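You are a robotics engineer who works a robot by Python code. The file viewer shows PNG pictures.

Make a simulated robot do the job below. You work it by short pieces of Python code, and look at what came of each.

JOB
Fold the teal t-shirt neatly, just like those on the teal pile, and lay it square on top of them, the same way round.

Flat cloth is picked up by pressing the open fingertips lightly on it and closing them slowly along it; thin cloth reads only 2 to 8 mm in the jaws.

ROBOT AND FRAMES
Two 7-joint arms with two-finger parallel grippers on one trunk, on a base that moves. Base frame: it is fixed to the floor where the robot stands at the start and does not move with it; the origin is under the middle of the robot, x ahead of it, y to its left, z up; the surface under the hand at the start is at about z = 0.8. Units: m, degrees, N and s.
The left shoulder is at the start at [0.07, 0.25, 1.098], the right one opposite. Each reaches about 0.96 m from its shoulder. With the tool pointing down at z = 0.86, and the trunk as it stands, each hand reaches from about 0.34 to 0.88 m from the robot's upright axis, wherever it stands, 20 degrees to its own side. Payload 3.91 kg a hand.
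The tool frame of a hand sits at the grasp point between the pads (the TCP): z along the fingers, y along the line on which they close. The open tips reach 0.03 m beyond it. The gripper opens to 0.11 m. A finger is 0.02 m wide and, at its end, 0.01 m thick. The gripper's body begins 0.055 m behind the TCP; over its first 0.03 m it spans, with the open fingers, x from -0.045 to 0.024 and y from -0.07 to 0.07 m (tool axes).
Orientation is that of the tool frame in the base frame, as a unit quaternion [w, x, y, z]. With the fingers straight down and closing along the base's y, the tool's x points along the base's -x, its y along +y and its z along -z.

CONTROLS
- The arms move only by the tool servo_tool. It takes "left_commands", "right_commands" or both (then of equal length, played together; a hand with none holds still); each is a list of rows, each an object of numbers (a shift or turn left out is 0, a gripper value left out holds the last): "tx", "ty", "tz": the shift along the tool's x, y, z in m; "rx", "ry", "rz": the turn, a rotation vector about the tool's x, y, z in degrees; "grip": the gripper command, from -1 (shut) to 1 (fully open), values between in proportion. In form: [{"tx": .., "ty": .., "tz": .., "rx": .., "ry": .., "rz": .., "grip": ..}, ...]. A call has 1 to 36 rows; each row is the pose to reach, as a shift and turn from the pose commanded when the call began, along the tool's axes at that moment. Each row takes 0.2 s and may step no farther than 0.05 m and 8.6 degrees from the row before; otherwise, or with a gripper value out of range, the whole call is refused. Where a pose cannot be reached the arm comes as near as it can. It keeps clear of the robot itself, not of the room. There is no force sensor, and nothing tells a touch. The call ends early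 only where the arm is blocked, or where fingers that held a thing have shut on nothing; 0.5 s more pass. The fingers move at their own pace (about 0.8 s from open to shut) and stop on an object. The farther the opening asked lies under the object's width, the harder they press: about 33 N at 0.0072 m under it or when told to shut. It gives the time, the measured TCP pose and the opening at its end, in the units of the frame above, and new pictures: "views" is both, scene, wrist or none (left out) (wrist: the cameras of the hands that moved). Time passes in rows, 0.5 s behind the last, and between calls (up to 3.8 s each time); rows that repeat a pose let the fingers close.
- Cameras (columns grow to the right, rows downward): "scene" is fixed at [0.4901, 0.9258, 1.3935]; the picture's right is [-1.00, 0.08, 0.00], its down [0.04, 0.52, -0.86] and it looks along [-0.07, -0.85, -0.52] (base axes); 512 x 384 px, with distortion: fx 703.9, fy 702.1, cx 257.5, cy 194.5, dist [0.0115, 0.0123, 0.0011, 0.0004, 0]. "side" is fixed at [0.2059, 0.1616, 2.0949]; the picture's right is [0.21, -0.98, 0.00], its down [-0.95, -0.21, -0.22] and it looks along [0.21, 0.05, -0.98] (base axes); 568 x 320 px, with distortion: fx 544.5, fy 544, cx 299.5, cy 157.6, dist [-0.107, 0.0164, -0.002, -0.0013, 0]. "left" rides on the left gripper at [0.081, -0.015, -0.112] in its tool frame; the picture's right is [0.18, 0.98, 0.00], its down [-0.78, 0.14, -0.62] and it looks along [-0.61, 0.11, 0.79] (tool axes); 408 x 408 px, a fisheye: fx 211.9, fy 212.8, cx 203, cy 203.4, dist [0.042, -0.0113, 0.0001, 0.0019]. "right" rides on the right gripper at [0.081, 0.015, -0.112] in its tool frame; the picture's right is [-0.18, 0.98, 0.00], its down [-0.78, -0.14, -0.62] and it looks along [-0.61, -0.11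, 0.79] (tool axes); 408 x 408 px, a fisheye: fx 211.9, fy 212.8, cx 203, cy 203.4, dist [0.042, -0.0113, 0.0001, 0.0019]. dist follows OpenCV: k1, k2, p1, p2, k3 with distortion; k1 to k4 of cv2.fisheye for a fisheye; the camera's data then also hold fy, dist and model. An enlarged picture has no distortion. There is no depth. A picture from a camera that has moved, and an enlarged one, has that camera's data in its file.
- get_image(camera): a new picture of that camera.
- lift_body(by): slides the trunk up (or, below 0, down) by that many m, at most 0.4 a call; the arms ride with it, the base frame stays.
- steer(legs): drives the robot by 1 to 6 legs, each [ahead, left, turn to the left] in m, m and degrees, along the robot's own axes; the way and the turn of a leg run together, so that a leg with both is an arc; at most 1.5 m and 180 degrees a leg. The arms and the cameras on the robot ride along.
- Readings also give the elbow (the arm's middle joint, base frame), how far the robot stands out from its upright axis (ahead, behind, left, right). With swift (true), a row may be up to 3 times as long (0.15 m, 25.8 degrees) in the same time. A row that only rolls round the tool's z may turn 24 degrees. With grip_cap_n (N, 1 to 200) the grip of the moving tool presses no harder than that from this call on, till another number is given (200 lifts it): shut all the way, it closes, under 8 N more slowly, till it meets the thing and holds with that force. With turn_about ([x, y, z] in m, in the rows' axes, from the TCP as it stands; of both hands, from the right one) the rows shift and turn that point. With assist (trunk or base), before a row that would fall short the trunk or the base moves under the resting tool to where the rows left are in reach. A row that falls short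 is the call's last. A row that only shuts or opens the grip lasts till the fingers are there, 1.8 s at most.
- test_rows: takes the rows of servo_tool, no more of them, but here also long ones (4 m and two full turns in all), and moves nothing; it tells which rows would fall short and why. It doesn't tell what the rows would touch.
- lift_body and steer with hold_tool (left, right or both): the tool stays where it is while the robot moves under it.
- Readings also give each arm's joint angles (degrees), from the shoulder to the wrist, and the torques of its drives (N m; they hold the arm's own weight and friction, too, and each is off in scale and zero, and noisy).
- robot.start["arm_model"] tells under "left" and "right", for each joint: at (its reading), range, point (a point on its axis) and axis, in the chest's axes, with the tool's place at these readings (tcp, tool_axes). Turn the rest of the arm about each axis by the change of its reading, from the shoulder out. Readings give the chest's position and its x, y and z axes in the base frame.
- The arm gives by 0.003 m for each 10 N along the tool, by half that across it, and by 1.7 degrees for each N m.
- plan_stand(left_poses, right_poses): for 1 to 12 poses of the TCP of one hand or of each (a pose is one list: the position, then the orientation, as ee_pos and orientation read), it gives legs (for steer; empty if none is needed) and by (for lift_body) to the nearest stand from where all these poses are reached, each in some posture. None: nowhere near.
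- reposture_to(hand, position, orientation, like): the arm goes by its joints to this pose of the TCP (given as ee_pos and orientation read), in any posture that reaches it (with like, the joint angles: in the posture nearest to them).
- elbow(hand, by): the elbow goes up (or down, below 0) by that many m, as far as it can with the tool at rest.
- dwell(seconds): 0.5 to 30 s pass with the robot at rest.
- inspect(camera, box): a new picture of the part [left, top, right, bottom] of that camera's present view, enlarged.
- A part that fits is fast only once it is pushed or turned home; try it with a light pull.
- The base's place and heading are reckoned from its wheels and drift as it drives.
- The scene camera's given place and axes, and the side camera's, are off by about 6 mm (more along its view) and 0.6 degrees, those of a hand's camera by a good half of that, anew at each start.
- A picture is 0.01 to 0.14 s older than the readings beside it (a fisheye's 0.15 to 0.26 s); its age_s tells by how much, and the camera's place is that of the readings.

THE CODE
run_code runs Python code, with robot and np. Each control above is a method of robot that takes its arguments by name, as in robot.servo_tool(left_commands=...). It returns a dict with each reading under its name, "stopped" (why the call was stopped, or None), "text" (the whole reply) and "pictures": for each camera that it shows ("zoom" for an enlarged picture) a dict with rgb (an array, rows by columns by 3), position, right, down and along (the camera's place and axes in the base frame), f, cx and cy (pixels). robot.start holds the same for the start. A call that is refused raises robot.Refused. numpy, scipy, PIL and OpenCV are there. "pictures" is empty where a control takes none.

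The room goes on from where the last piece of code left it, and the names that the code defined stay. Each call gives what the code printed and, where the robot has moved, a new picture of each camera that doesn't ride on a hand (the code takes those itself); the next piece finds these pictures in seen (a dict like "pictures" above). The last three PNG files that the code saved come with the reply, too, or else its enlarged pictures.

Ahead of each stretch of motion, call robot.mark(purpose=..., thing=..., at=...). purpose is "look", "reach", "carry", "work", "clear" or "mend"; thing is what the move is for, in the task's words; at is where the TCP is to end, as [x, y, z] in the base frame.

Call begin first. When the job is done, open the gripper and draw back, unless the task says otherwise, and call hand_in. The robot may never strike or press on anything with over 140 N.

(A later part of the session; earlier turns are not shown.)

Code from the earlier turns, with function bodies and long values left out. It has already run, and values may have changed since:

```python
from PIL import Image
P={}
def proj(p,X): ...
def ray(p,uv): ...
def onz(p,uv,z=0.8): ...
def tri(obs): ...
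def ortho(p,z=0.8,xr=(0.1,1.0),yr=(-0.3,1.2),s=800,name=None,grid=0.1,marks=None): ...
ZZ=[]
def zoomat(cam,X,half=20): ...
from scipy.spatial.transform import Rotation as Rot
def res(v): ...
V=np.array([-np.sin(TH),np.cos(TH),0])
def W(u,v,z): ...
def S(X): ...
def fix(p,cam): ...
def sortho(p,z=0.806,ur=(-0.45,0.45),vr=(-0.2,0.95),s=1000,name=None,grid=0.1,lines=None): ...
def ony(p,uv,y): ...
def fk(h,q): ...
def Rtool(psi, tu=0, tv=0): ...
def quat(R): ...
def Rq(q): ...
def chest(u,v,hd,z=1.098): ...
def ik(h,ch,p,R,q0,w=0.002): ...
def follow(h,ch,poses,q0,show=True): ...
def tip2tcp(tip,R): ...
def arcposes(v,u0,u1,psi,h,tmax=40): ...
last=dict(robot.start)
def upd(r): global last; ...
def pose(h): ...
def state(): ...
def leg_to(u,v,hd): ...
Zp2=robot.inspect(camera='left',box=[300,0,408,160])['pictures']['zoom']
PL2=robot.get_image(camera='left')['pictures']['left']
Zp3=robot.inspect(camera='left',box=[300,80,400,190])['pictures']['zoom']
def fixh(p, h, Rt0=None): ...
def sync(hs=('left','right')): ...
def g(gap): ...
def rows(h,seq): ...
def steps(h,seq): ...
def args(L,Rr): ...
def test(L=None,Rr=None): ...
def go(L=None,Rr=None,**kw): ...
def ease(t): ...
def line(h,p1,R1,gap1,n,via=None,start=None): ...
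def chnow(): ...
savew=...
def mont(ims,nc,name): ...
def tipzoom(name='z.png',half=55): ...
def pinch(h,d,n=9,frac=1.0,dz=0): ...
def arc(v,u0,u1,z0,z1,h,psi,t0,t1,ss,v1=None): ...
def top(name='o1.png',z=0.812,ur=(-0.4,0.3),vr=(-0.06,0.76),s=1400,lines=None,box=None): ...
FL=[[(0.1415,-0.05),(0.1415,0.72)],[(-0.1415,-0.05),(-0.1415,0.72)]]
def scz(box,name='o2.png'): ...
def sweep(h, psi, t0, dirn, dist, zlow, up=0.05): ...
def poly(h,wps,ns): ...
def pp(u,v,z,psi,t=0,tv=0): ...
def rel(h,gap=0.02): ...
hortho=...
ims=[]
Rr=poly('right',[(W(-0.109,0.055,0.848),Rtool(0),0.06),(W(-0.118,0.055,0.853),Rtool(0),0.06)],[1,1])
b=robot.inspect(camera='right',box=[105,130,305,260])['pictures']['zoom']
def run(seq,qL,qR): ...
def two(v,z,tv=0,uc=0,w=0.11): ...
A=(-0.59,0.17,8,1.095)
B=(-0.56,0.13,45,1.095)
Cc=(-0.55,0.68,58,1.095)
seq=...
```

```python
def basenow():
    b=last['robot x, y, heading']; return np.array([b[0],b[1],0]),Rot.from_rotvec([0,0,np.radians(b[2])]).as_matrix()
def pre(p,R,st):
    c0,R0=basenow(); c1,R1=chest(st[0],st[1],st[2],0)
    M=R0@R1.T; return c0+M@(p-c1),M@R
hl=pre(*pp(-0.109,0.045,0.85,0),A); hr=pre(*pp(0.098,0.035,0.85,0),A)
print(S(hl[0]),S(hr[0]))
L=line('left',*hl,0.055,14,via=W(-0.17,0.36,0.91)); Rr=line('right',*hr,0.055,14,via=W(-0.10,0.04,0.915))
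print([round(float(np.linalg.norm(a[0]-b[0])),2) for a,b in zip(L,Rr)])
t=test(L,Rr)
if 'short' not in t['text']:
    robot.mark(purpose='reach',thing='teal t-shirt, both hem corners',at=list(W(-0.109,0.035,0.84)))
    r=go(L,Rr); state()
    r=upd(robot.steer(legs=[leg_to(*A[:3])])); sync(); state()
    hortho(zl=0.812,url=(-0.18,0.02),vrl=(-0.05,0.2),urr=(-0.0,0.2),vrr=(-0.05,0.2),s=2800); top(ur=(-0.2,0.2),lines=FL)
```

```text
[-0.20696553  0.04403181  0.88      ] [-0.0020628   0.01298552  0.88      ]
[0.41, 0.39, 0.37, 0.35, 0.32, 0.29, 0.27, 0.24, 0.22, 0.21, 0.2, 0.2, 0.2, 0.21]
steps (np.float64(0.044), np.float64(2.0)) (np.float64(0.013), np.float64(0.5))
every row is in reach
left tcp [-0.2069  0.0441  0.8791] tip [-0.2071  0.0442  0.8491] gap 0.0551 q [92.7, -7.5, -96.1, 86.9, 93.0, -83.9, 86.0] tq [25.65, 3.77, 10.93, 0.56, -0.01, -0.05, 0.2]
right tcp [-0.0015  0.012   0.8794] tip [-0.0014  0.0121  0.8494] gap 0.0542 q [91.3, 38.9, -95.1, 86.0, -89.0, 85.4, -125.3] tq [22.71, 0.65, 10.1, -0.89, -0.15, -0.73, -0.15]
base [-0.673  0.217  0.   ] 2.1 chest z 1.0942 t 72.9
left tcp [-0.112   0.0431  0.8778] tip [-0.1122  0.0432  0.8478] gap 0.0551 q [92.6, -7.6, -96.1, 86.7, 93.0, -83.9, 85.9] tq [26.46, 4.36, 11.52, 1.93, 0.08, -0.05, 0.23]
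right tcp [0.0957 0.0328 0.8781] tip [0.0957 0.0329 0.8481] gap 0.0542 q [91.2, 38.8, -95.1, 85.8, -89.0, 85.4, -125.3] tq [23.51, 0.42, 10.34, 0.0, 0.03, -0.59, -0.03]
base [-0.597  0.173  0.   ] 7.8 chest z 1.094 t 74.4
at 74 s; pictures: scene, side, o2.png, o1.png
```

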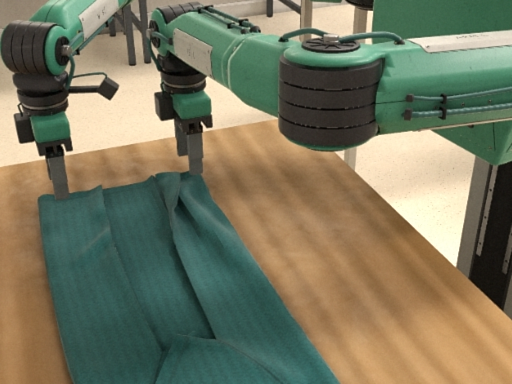

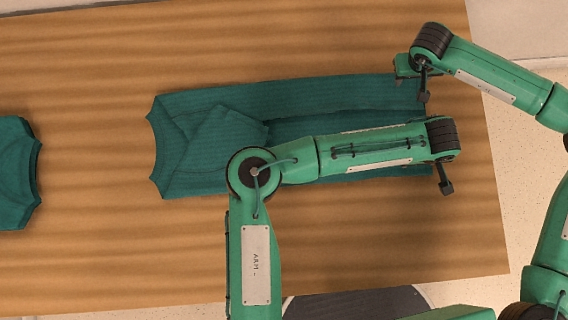

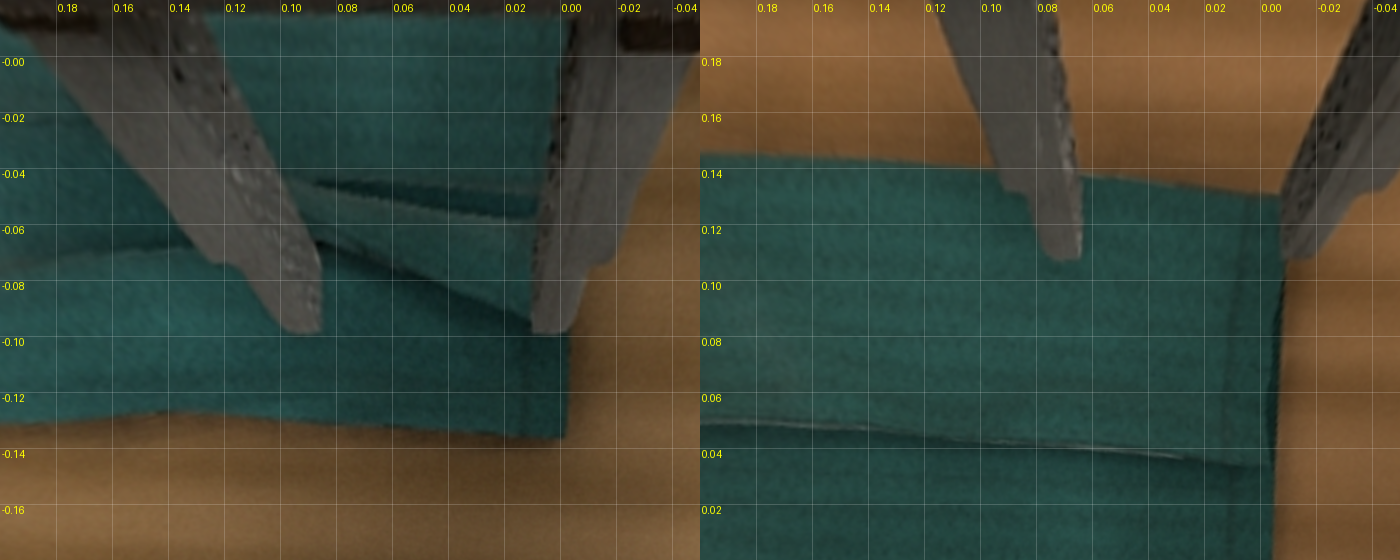

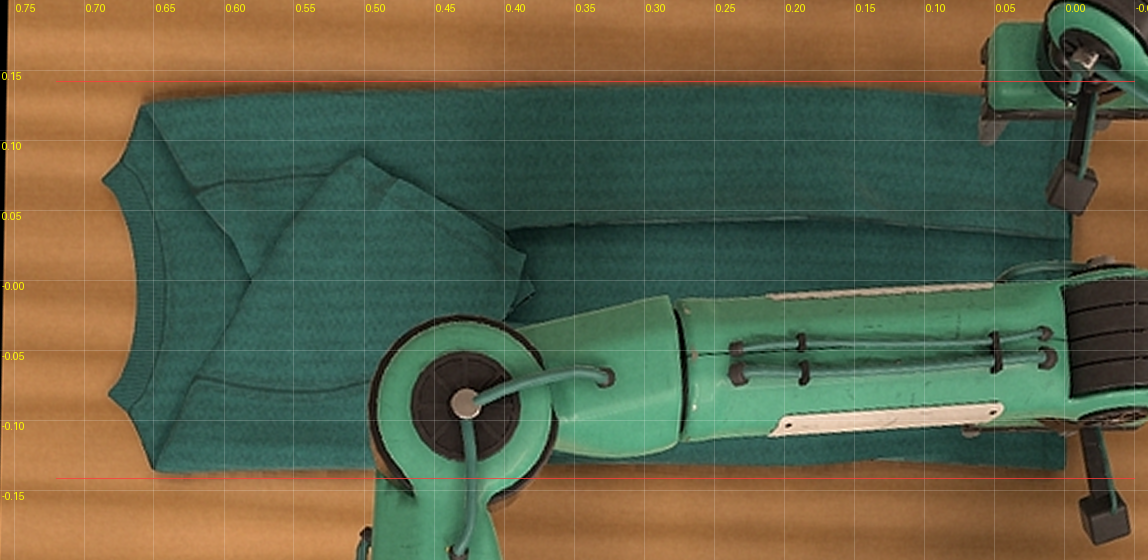

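```python
robot.mark(purpose='reach',thing='teal t-shirt, both hem corners',at=list(W(-0.114,0.0355,0.83)))
L=line('left',W(-0.114,0.0355,0.830),Rtool(0),0.055,5,via=W(-0.114,0.0355,0.86)); Rr=line('right',W(0.106,0.032,0.8335),Rtool(0),0.055,5,via=W(0.106,0.032,0.86))
r=go(L,Rr); state()
robot.mark(purpose='mend',thing='teal t-shirt: pull the wave out of the hem',at=list(W(-0.118,0.0355,0.83)))
L=line('left',W(-0.117,0.0355,0.830),Rtool(0),0.055,3); Rr=line('right',W(0.117,0.033,0.8335),Rtool(0),0.055,3)
r=go(L,Rr,views='wrist'); state(); savew(r); scz([20,130,260,300]);
```

```text
left tcp [-0.1147  0.0356  0.833 ] tip [-0.1146  0.0356  0.803 ] gap 0.0551 q [88.7, -9.0, -99.1, 85.1, 89.1, -81.0, 86.7] tq [23.48, 2.7, 10.17, 1.8, 0.01, 0.09, 0.19]
right tcp [0.1047 0.0321 0.8387] tip [0.1047 0.032  0.8087] gap 0.0542 q [87.9, 37.3, -96.1, 82.4, -91.0, 82.5, -127.0] tq [18.33, -0.07, 7.23, -0.68, -0.17, -0.98, -0.04]
base [-0.597  0.173  0.   ] 7.8 chest z 1.0947 t 75.7
left tcp [-0.1175  0.0357  0.8326] tip [-0.1172  0.0356  0.8026] gap 0.0551 q [88.7, -8.9, -99.1, 85.6, 88.8, -80.9, 87.2] tq [22.65, 2.32, 10.33, 2.77, 0.55, -0.15, 0.19]
right tcp [0.1147 0.0336 0.8386] tip [0.1146 0.0335 0.8086] gap 0.0542 q [87.7, 36.1, -95.9, 79.7, -90.6, 82.8, -128.6] tq [19.4, 0.71, 7.42, -2.19, -0.84, -1.52, -0.1]
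base [-0.597  0.173  0.   ] 7.8 chest z 1.0944 t 76.7
at 77 s; pictures: scene, side, w.png, o2.png
```

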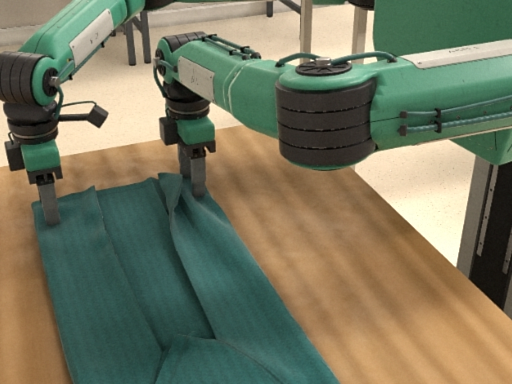

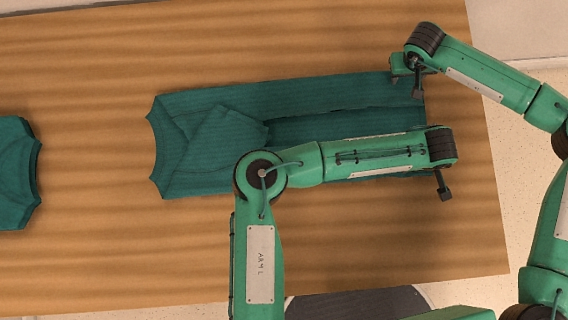

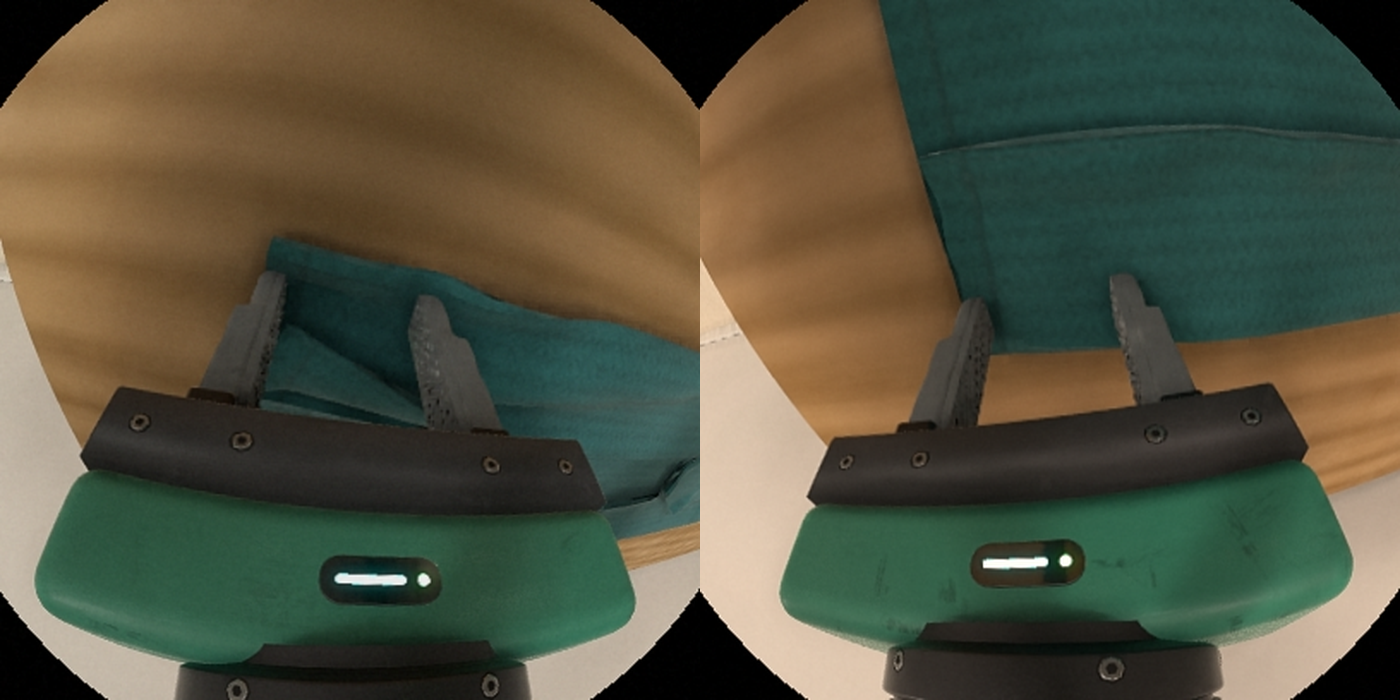

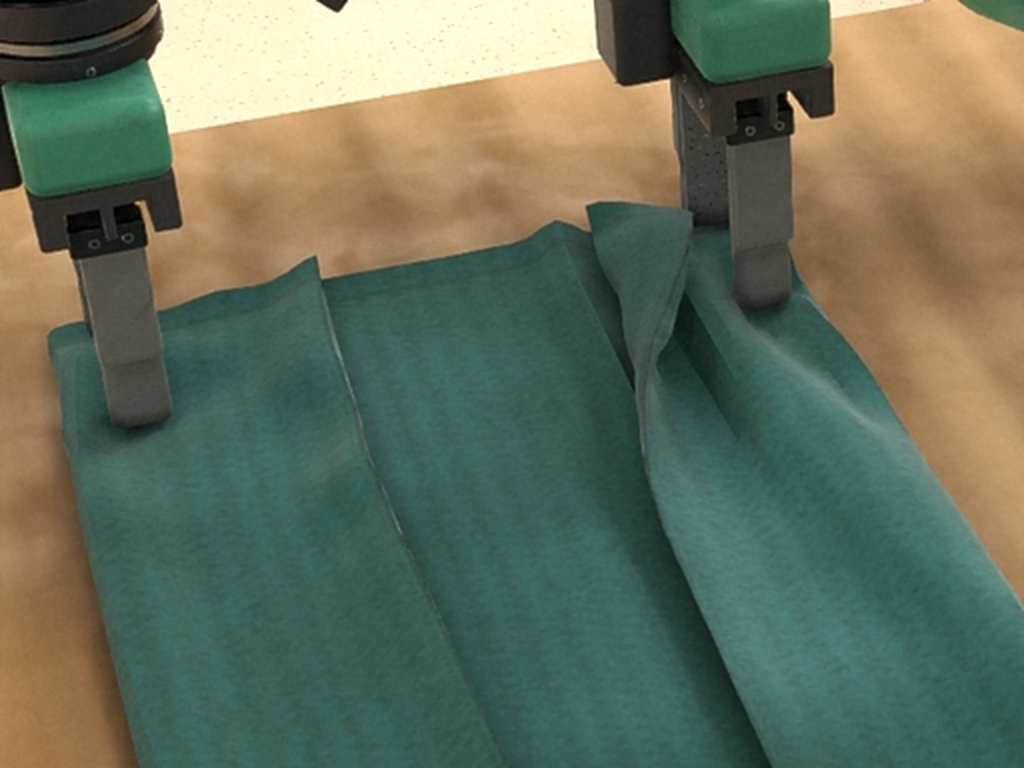

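```python
robot.mark(purpose='mend',thing='teal t-shirt: turn the near hem corner flat',at=list(W(-0.04,0.047,0.847)))
L=poly('left',[(*pp(-0.117,0.037,0.812,0),0.055),(*pp(-0.108,0.047,0.816,0),0.055),(*pp(-0.075,0.047,0.8175,0,6),0.055),(*pp(-0.028,0.047,0.820,0,16),0.055)],[1,1,3,4])
t=test(L,None)
if 'short' not in t['text']:
    r=go(L,None,views='wrist'); state(); savew(r); scz([20,130,260,300]);
```

```text
steps (np.float64(0.014), np.float64(2.5)) None
every row is in reach
left tcp [-0.0377  0.0476  0.8501] tip [-0.0293  0.0475  0.8213] gap 0.0551 q [93.6, -8.4, -102.5, 82.8, 78.6, -75.8, 86.3] tq [26.16, 5.04, 11.03, 1.02, -0.39, 0.16, 0.21]
right tcp [0.1155 0.0339 0.8385] tip [0.1154 0.0338 0.8085] gap 0.0542 q [87.9, 36.1, -95.8, 79.7, -90.6, 82.9, -128.5] tq [18.64, 0.61, 6.38, -0.59, -0.58, -1.08, -0.03]
base [-0.597  0.173  0.   ] 7.8 chest z 1.0924 t 78.9
at 79 s; pictures: scene, side, w.png, o2.png
```

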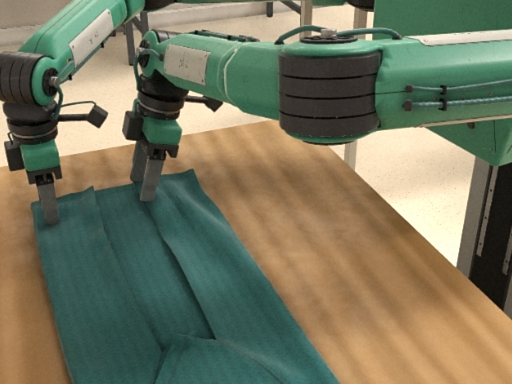

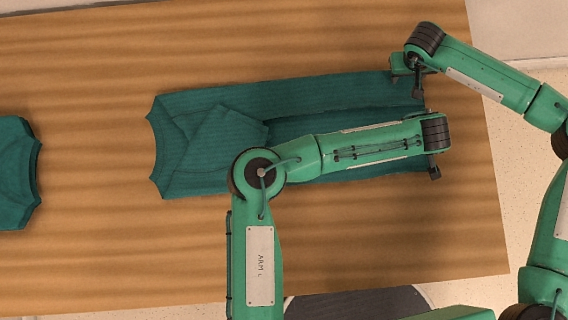

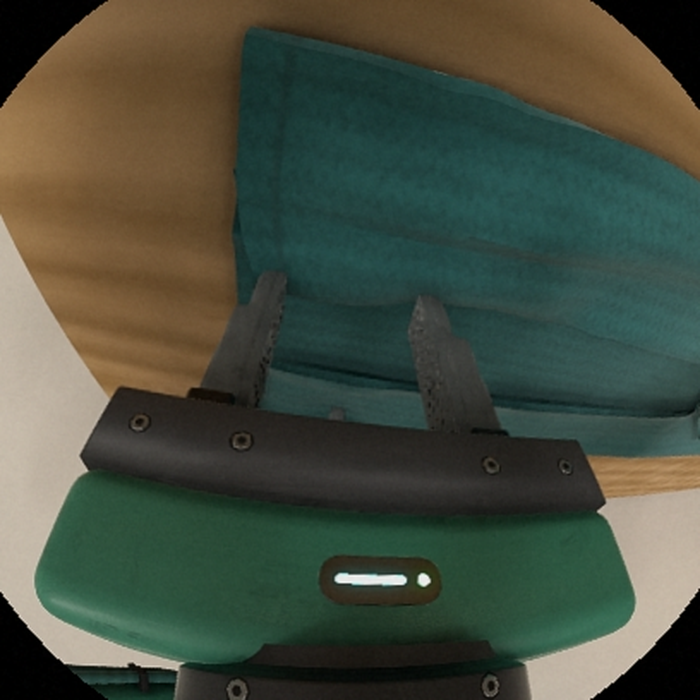

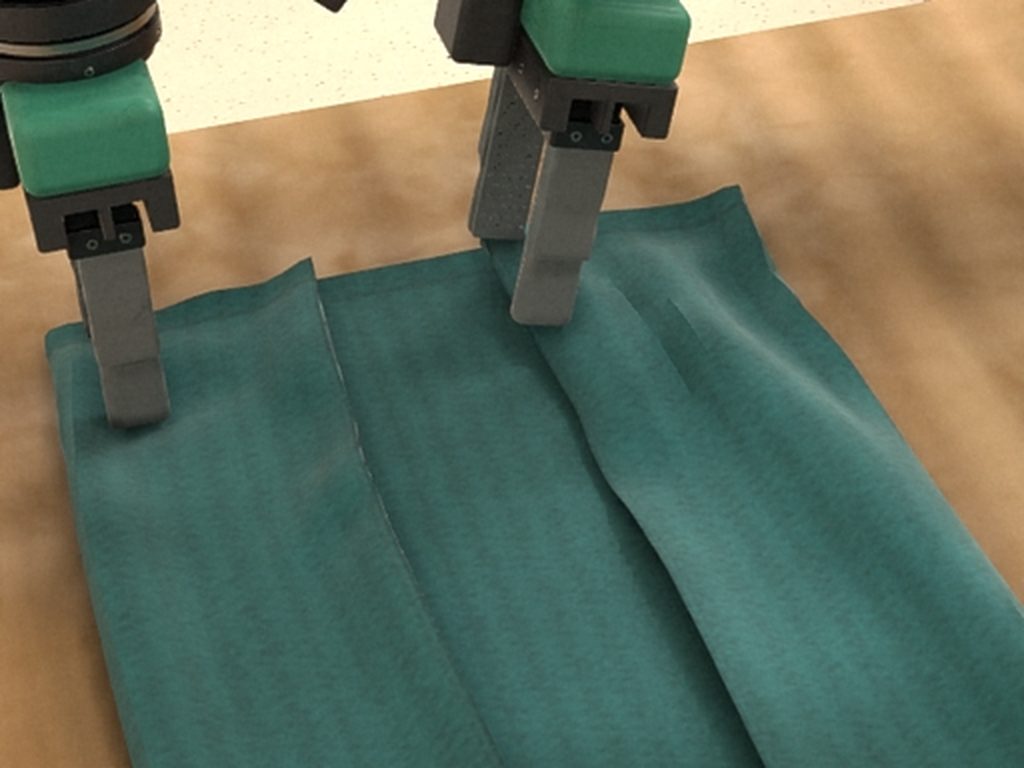

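```python
hortho(zl=0.810,url=(-0.18,0.02),vrl=(-0.05,0.2),urr=(-0.0,0.2),vrr=(-0.05,0.2),s=2800)
```

```text
at 79 s; pictures: o2.png
```

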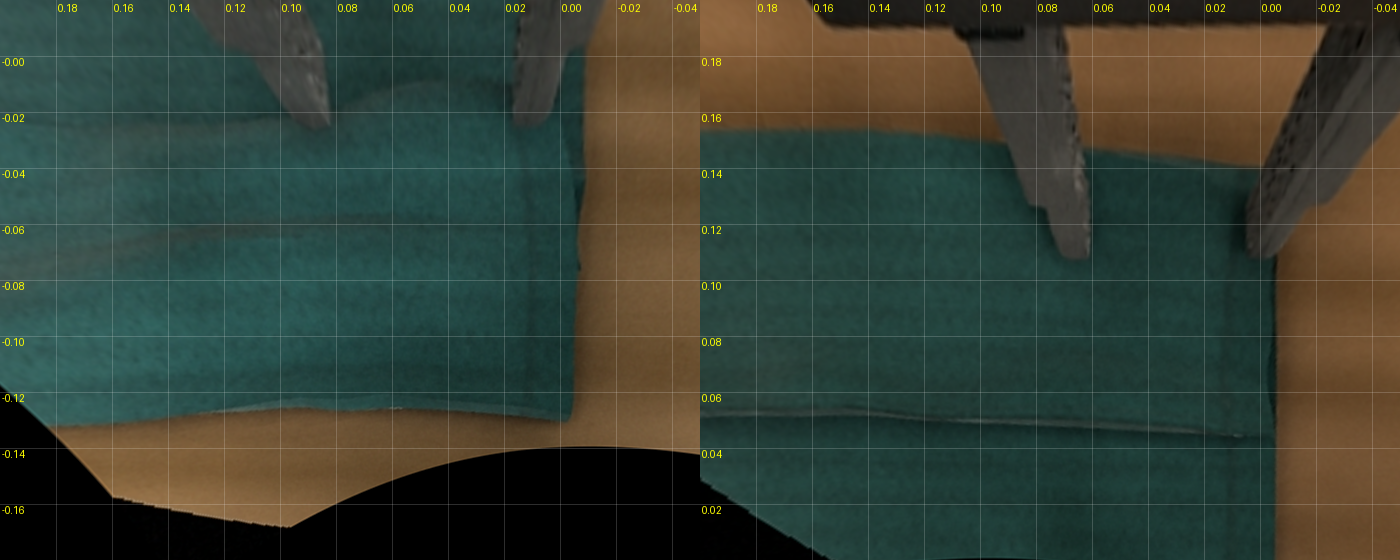

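```python
robot.mark(purpose='reach',thing='teal t-shirt, near hem corner',at=list(W(-0.105,0.034,0.83)))
L=poly('left',[(*pp(-0.035,0.046,0.834,0,14),0.055),(*pp(-0.07,0.04,0.838,0,7),0.055),(*pp(-0.10,0.035,0.826,0,1),0.055),(*pp(-0.104,0.034,0.7995,0),0.055),(*pp(-0.104,0.034,0.7995,0),0.055),(*pp(-0.113,0.034,0.7995,0),0.055)],[1,2,2,3,1,2])
r=go(L,None); state()
robot.mark(purpose='work',thing='teal t-shirt: pinch the hem corners',at=list(W(-0.113,0.058,0.83)))
r=go(pinch('left',V,n=8),pinch('right',V,n=8),views='wrist'); state(); tipzoom(half=70); scz([20,130,260,300]);
```

```text
left tcp [-0.1136  0.0338  0.8327] tip [-0.1134  0.0339  0.8027] gap 0.0551 q [89.2, -9.4, -99.5, 84.7, 89.4, -80.7, 86.6] tq [22.11, 3.35, 10.09, 2.99, 0.32, -0.02, 0.22]
right tcp [0.1156 0.0339 0.8385] tip [0.1155 0.0338 0.8085] gap 0.0542 q [87.8, 36.1, -95.9, 79.7, -90.6, 82.8, -128.6] tq [19.08, 0.51, 6.55, -0.41, -0.58, -1.0, -0.15]
base [-0.597  0.173  0.   ] 7.8 chest z 1.0932 t 81.6
left tcp [-0.1143  0.0576  0.8329] tip [-0.1142  0.0575  0.8029] gap 0.0078 q [89.1, -5.8, -99.3, 88.3, 89.1, -80.5, 86.5] tq [22.96, 3.74, 8.35, 2.15, 0.11, -0.38, 0.2]
right tcp [0.1161 0.0566 0.8388] tip [0.1162 0.0565 0.8088] gap 0.009 q [87.7, 33.5, -95.7, 78.6, -90.9, 82.9, -126.9] tq [18.76, -1.36, 7.02, 0.87, 0.07, -1.41, 0.1]
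base [-0.597  0.173  0.   ] 7.8 chest z 1.0933 t 88.6
at 89 s; pictures: scene, side, z.png, o2.png
```

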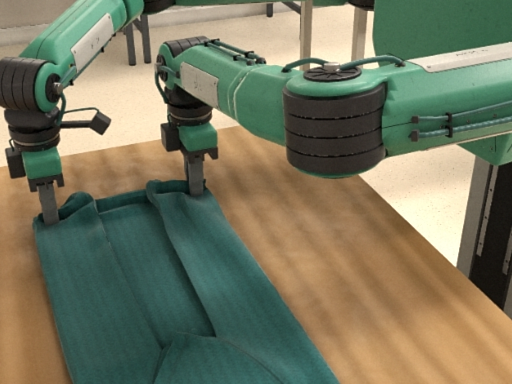

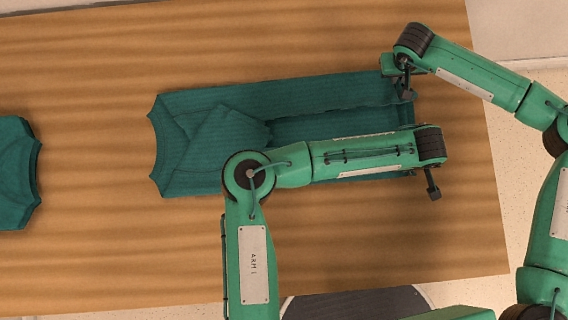

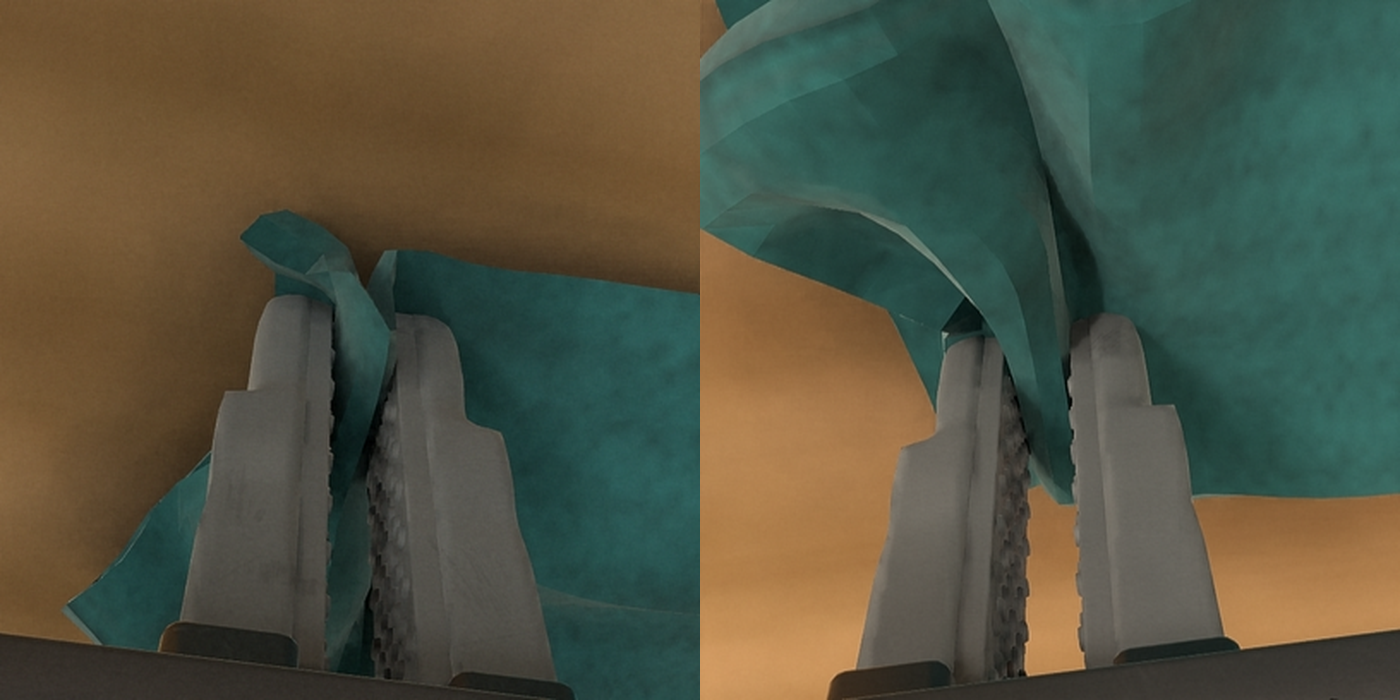

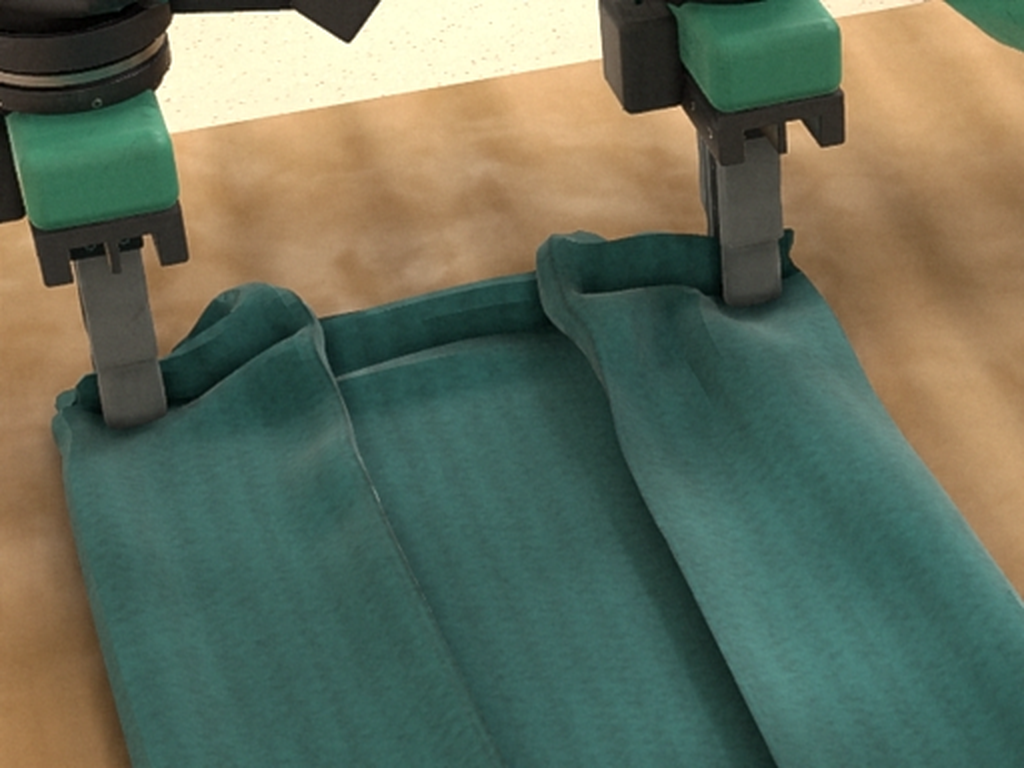

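```python
B=(-0.56,0.18,45,1.095)
qL,qR=run([('top',A,two(0.33,1.04,-3)),('turn',(-0.578,0.175,27,1.095),two(0.33,1.04,-3)),('top2',B,two(0.33,1.04,-3)),('end',B,two(0.585,0.83,-12)),('fold',B,two(0.345,0.815,6,w=0.1))],np.array(last['left_joint angles']),np.array(last['right_joint angles']))
def hemarc(ths,side):
    out=[]
    for th in ths:
        s_=th/180; v=0.32-0.2625*np.cos(np.radians(th)); 
        z0=0.803 if side<0 else 0.808
        z=z0+0.232*np.sin(np.radians(th))**1.0+0.024*s_
        u=(-0.114-0.004*s_) if side<0 else (0.116)
        v+=0.003*side*s_
        out.append((*pp(u,v,z,0,0,-12*s_**2),0.0))
    return out
th1=[2,6,12,19,27,35,43,51,59,67,75,82,88,92]
L=hemarc(th1,-1); Rr=hemarc(th1,1)
t=test(L,Rr)
if 'short' not in t['text']:
    robot.mark(purpose='work',thing='teal t-shirt: fold the hem up to the shoulders',at=list(W(-0.118,0.58,0.857)))
    r=go(L,Rr,views='wrist'); state(); savew(r)
```

```text
top L [105.  34. -83. 108. 108. -98.  69.] 0.0 elb [-0.26  0.67  1.19] R [ 104.   -9.  -89.   36.  -83.  103. -127.] 0.0 d 0.17
turn L [104.  10. -82.  94. 107. -96.  60.] 0.0 elb [-0.31  0.65  1.2 ] R [ 104.   26.  -89.   71.  -81.  104. -107.] 0.0 d 0.21
top2 L [105. -10. -81.  83. 107. -95.  50.] 0.0 elb [-0.36  0.61  1.2 ] R [107.  56. -89.  93. -80. 107. -96.] 0.0 d 0.22
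end L [ 85.  14. -91.  78.  98. -83.  18.] 0.0 elb [-0.47  0.73  1.07] R [  88.   12.  -98.   42.  -88.   95. -106.] 0.0 d 0.21
fold L [ 89. -13. -98.  84.  86. -87.  53.] 0.0 elb [-0.34  0.6   1.09] R [ 86.  61. -94. 102. -93.  77. -94.] 0.0 d 0.2
steps (np.float64(0.037), np.float64(0.4)) (np.float64(0.037), np.float64(0.4))
every row is in reach
left tcp [-0.1175  0.3303  1.0776] tip [-0.1176  0.3286  1.0476] gap 0.0078 q [104.5, 33.1, -80.2, 109.1, 108.5, -99.4, 71.6] tq [23.57, 3.12, 10.64, 0.02, 0.07, 0.04, 0.31]
right tcp [0.1146 0.3335 1.0824] tip [0.1147 0.3318 1.0524] gap 0.0087 q [105.5, -9.8, -89.9, 33.1, -81.7, 103.6, -128.9] tq [26.36, 2.22, 5.65, -1.61, -0.34, -0.76, -0.02]
base [-0.597  0.173  0.   ] 7.8 chest z 1.0943 t 92.7
at 93 s; pictures: scene, side, w.png
```

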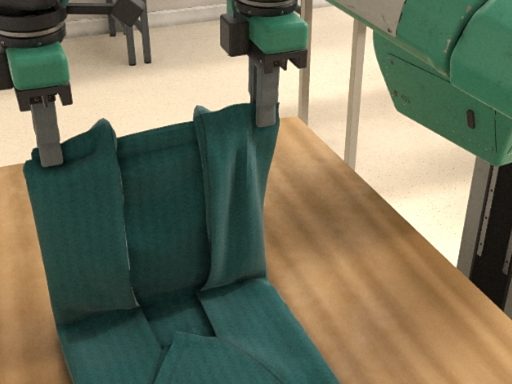

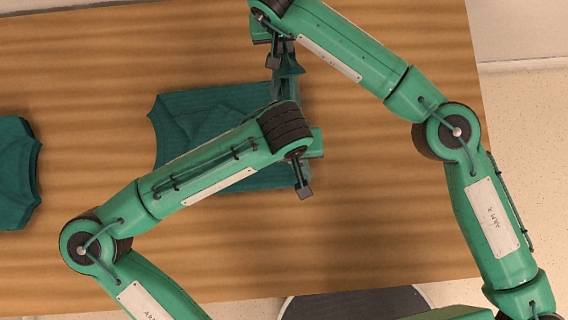

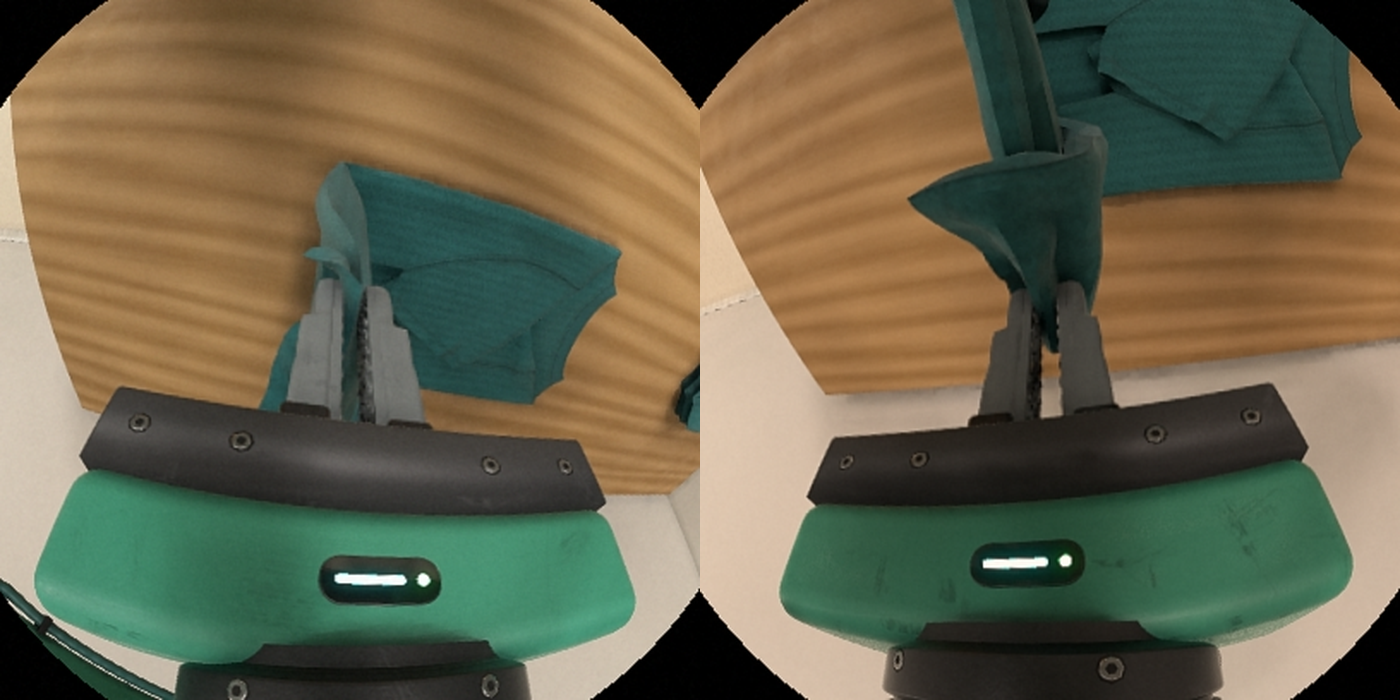

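```python
r=upd(robot.steer(legs=[leg_to(*B[:3])],hold_tool='both')); sync(); state()
top(ur=(-0.2,0.2),vr=(0.2,0.76),lines=FL,s=1800)
hortho(zl=0.810,url=(-0.2,0.2),vrl=(0.28,0.74),urr=(-0.2,0.2),vrr=(0.28,0.74),s=1500)
```

```text
left tcp [-0.1184  0.3296  1.0777] tip [-0.1185  0.3279  1.0478] gap 0.0078 q [105.8, -8.9, -79.1, 85.1, 106.8, -96.6, 52.2] tq [24.02, 7.48, 11.56, -0.33, 0.21, -0.07, 0.2]
right tcp [0.1129 0.3318 1.0821] tip [0.1129 0.3301 1.0521] gap 0.0087 q [109.4, 55.5, -90.1, 93.1, -78.5, 108.2, -96.2] tq [17.47, -4.62, 9.3, -2.62, -0.32, -0.61, -0.06]
base [-0.562  0.177  0.   ] 45.1 chest z 1.0935 t 98.6
at 99 s; pictures: scene, side, o1.png, o2.png
```

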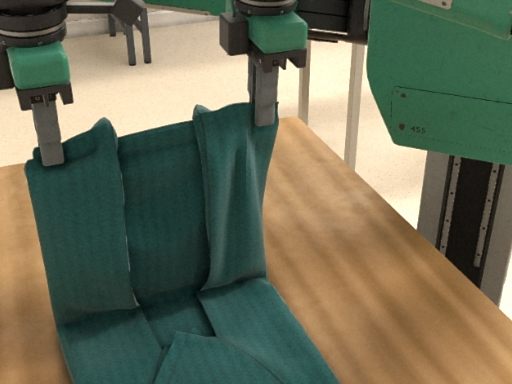

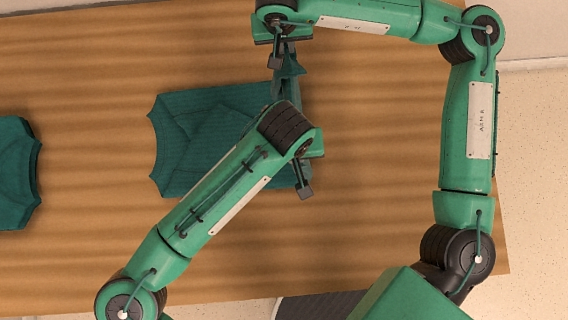

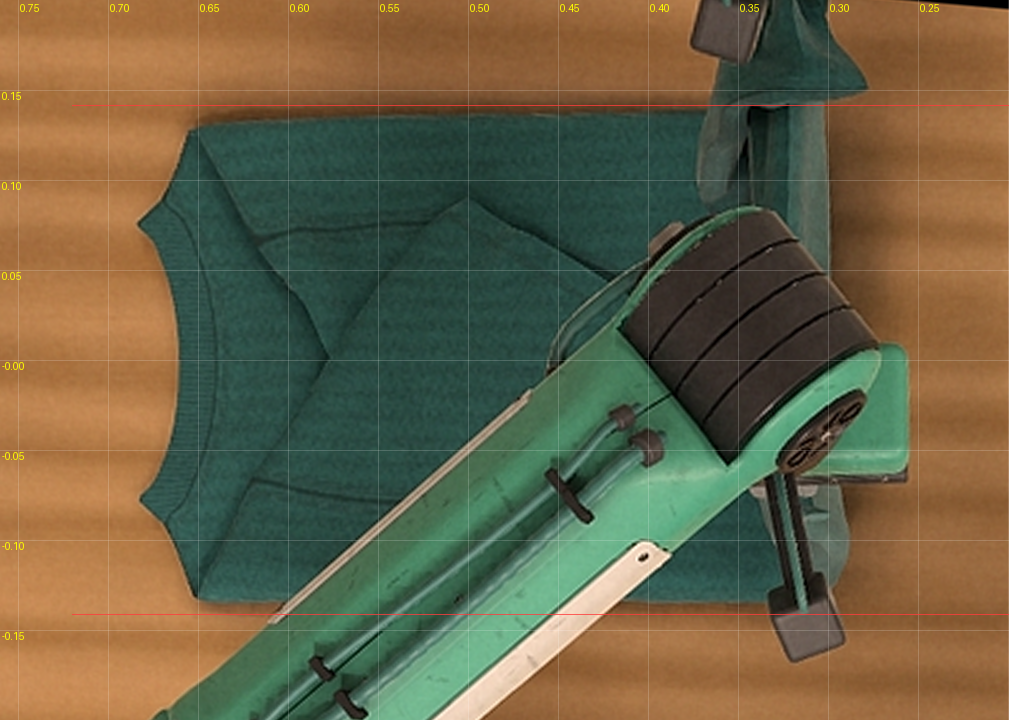

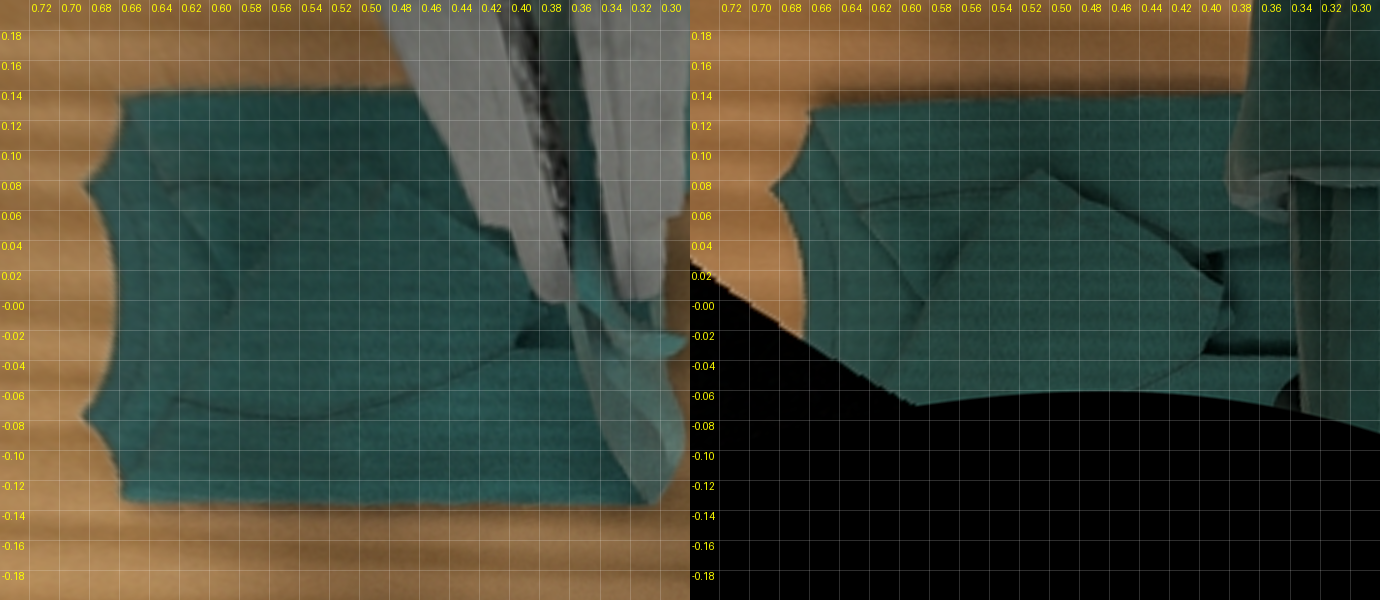

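```python
def hemarc2(ths,side):
    out=[]
    for th in ths:
        s_=th/180; k=(th-92)/88; v=0.32-0.2625*np.cos(np.radians(th))
        z=(0.803 if side<0 else 0.808)+0.232*np.sin(np.radians(th))+0.024*s_
        u=(-0.118+0.005*k) if side<0 else (0.113-0.004*k)
        out.append((*pp(u,v,z,0,0,-12*s_**2),0.0))
    return out
th2=[96,102,110,118,126,134,142,150,158,165,171,176,180]
L=hemarc2(th2,-1); Rr=hemarc2(th2,1)
t=test(L,Rr)
if 'short' not in t['text']:
    r=go(L,Rr,views='wrist'); state(); savew(r); top(ur=(-0.2,0.2),vr=(0.2,0.76),lines=FL,s=1800)
```

```text
steps (np.float64(0.036), np.float64(0.9)) (np.float64(0.036), np.float64(0.9))
every row is in reach
left tcp [-0.1137  0.5897  0.8562] tip [-0.1135  0.5834  0.8269] gap 0.0078 q [83.6, 14.9, -87.5, 80.7, 94.7, -85.1, 20.1] tq [28.87, 3.82, 11.25, 2.96, 0.2, 0.06, 0.12]
right tcp [0.1077 0.5907 0.8619] tip [0.1078 0.5844 0.8326] gap 0.0084 q [91.2, 13.9, -101.6, 46.1, -84.5, 94.2, -103.3] tq [26.86, -1.24, 6.52, -1.04, -0.08, -0.51, 0.04]
base [-0.562  0.177  0.   ] 45.0 chest z 1.092 t 102.5
at 103 s; pictures: scene, side, w.png, o1.png
```

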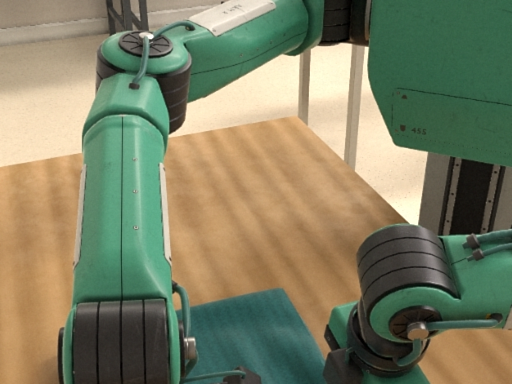

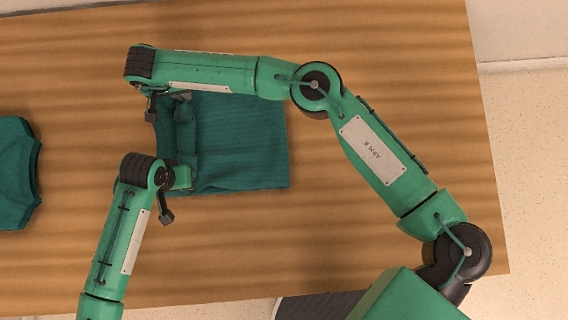

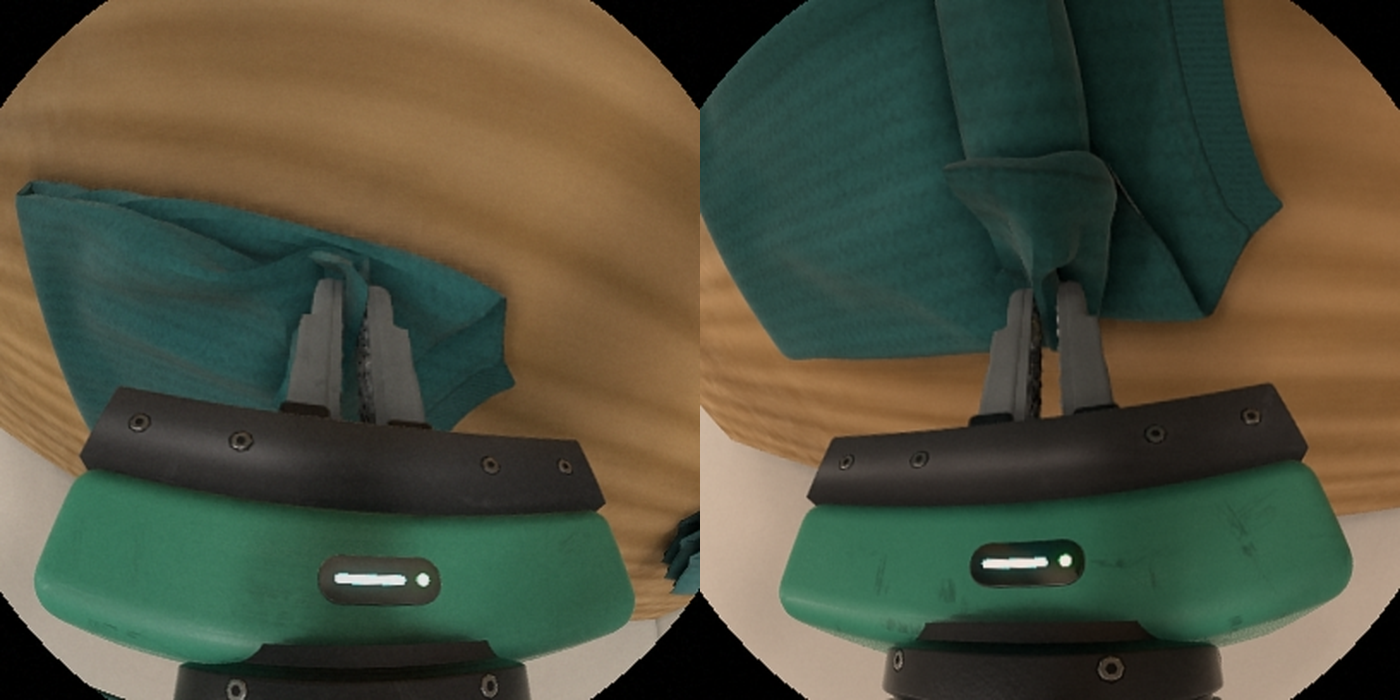

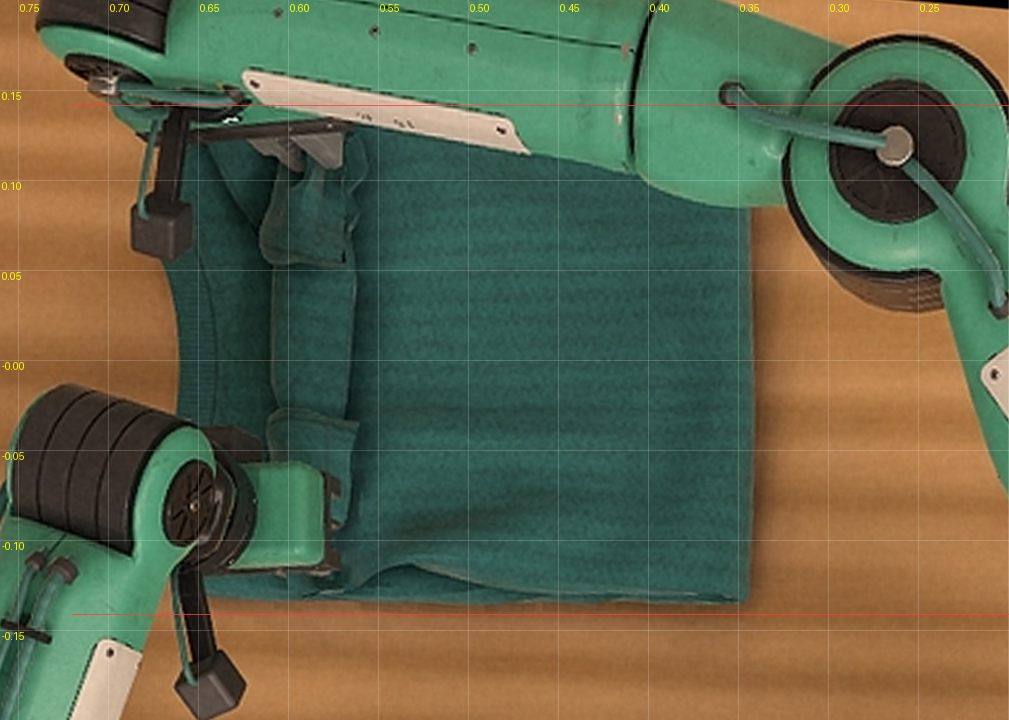

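```python
Zq=robot.inspect(camera='left',box=[365,265,408,355])['pictures']['zoom']; print(Zq['f'],Zq['cx'],Zq['cy'],S(Zq['position']))
Image.fromarray(Zq['rgb']).resize((816,816),Image.LANCZOS).save('o2.png')
Zq2=robot.inspect(camera='left',box=[385,240,408,340])['pictures']['zoom']
mont([sortho(fixh(z,'left'),z=0.85,ur=(-0.22,0.14),vr=(0.88,1.38),s=1400,grid=0.05) for z in (Zq,Zq2,ZZ[0],Zp2)],2,'o1.png')
```

```text
229.2 -83.6 -83.6 [-0.19526218  0.59846247  0.9685    ]
at 103 s; pictures: o2.png, o1.png
```

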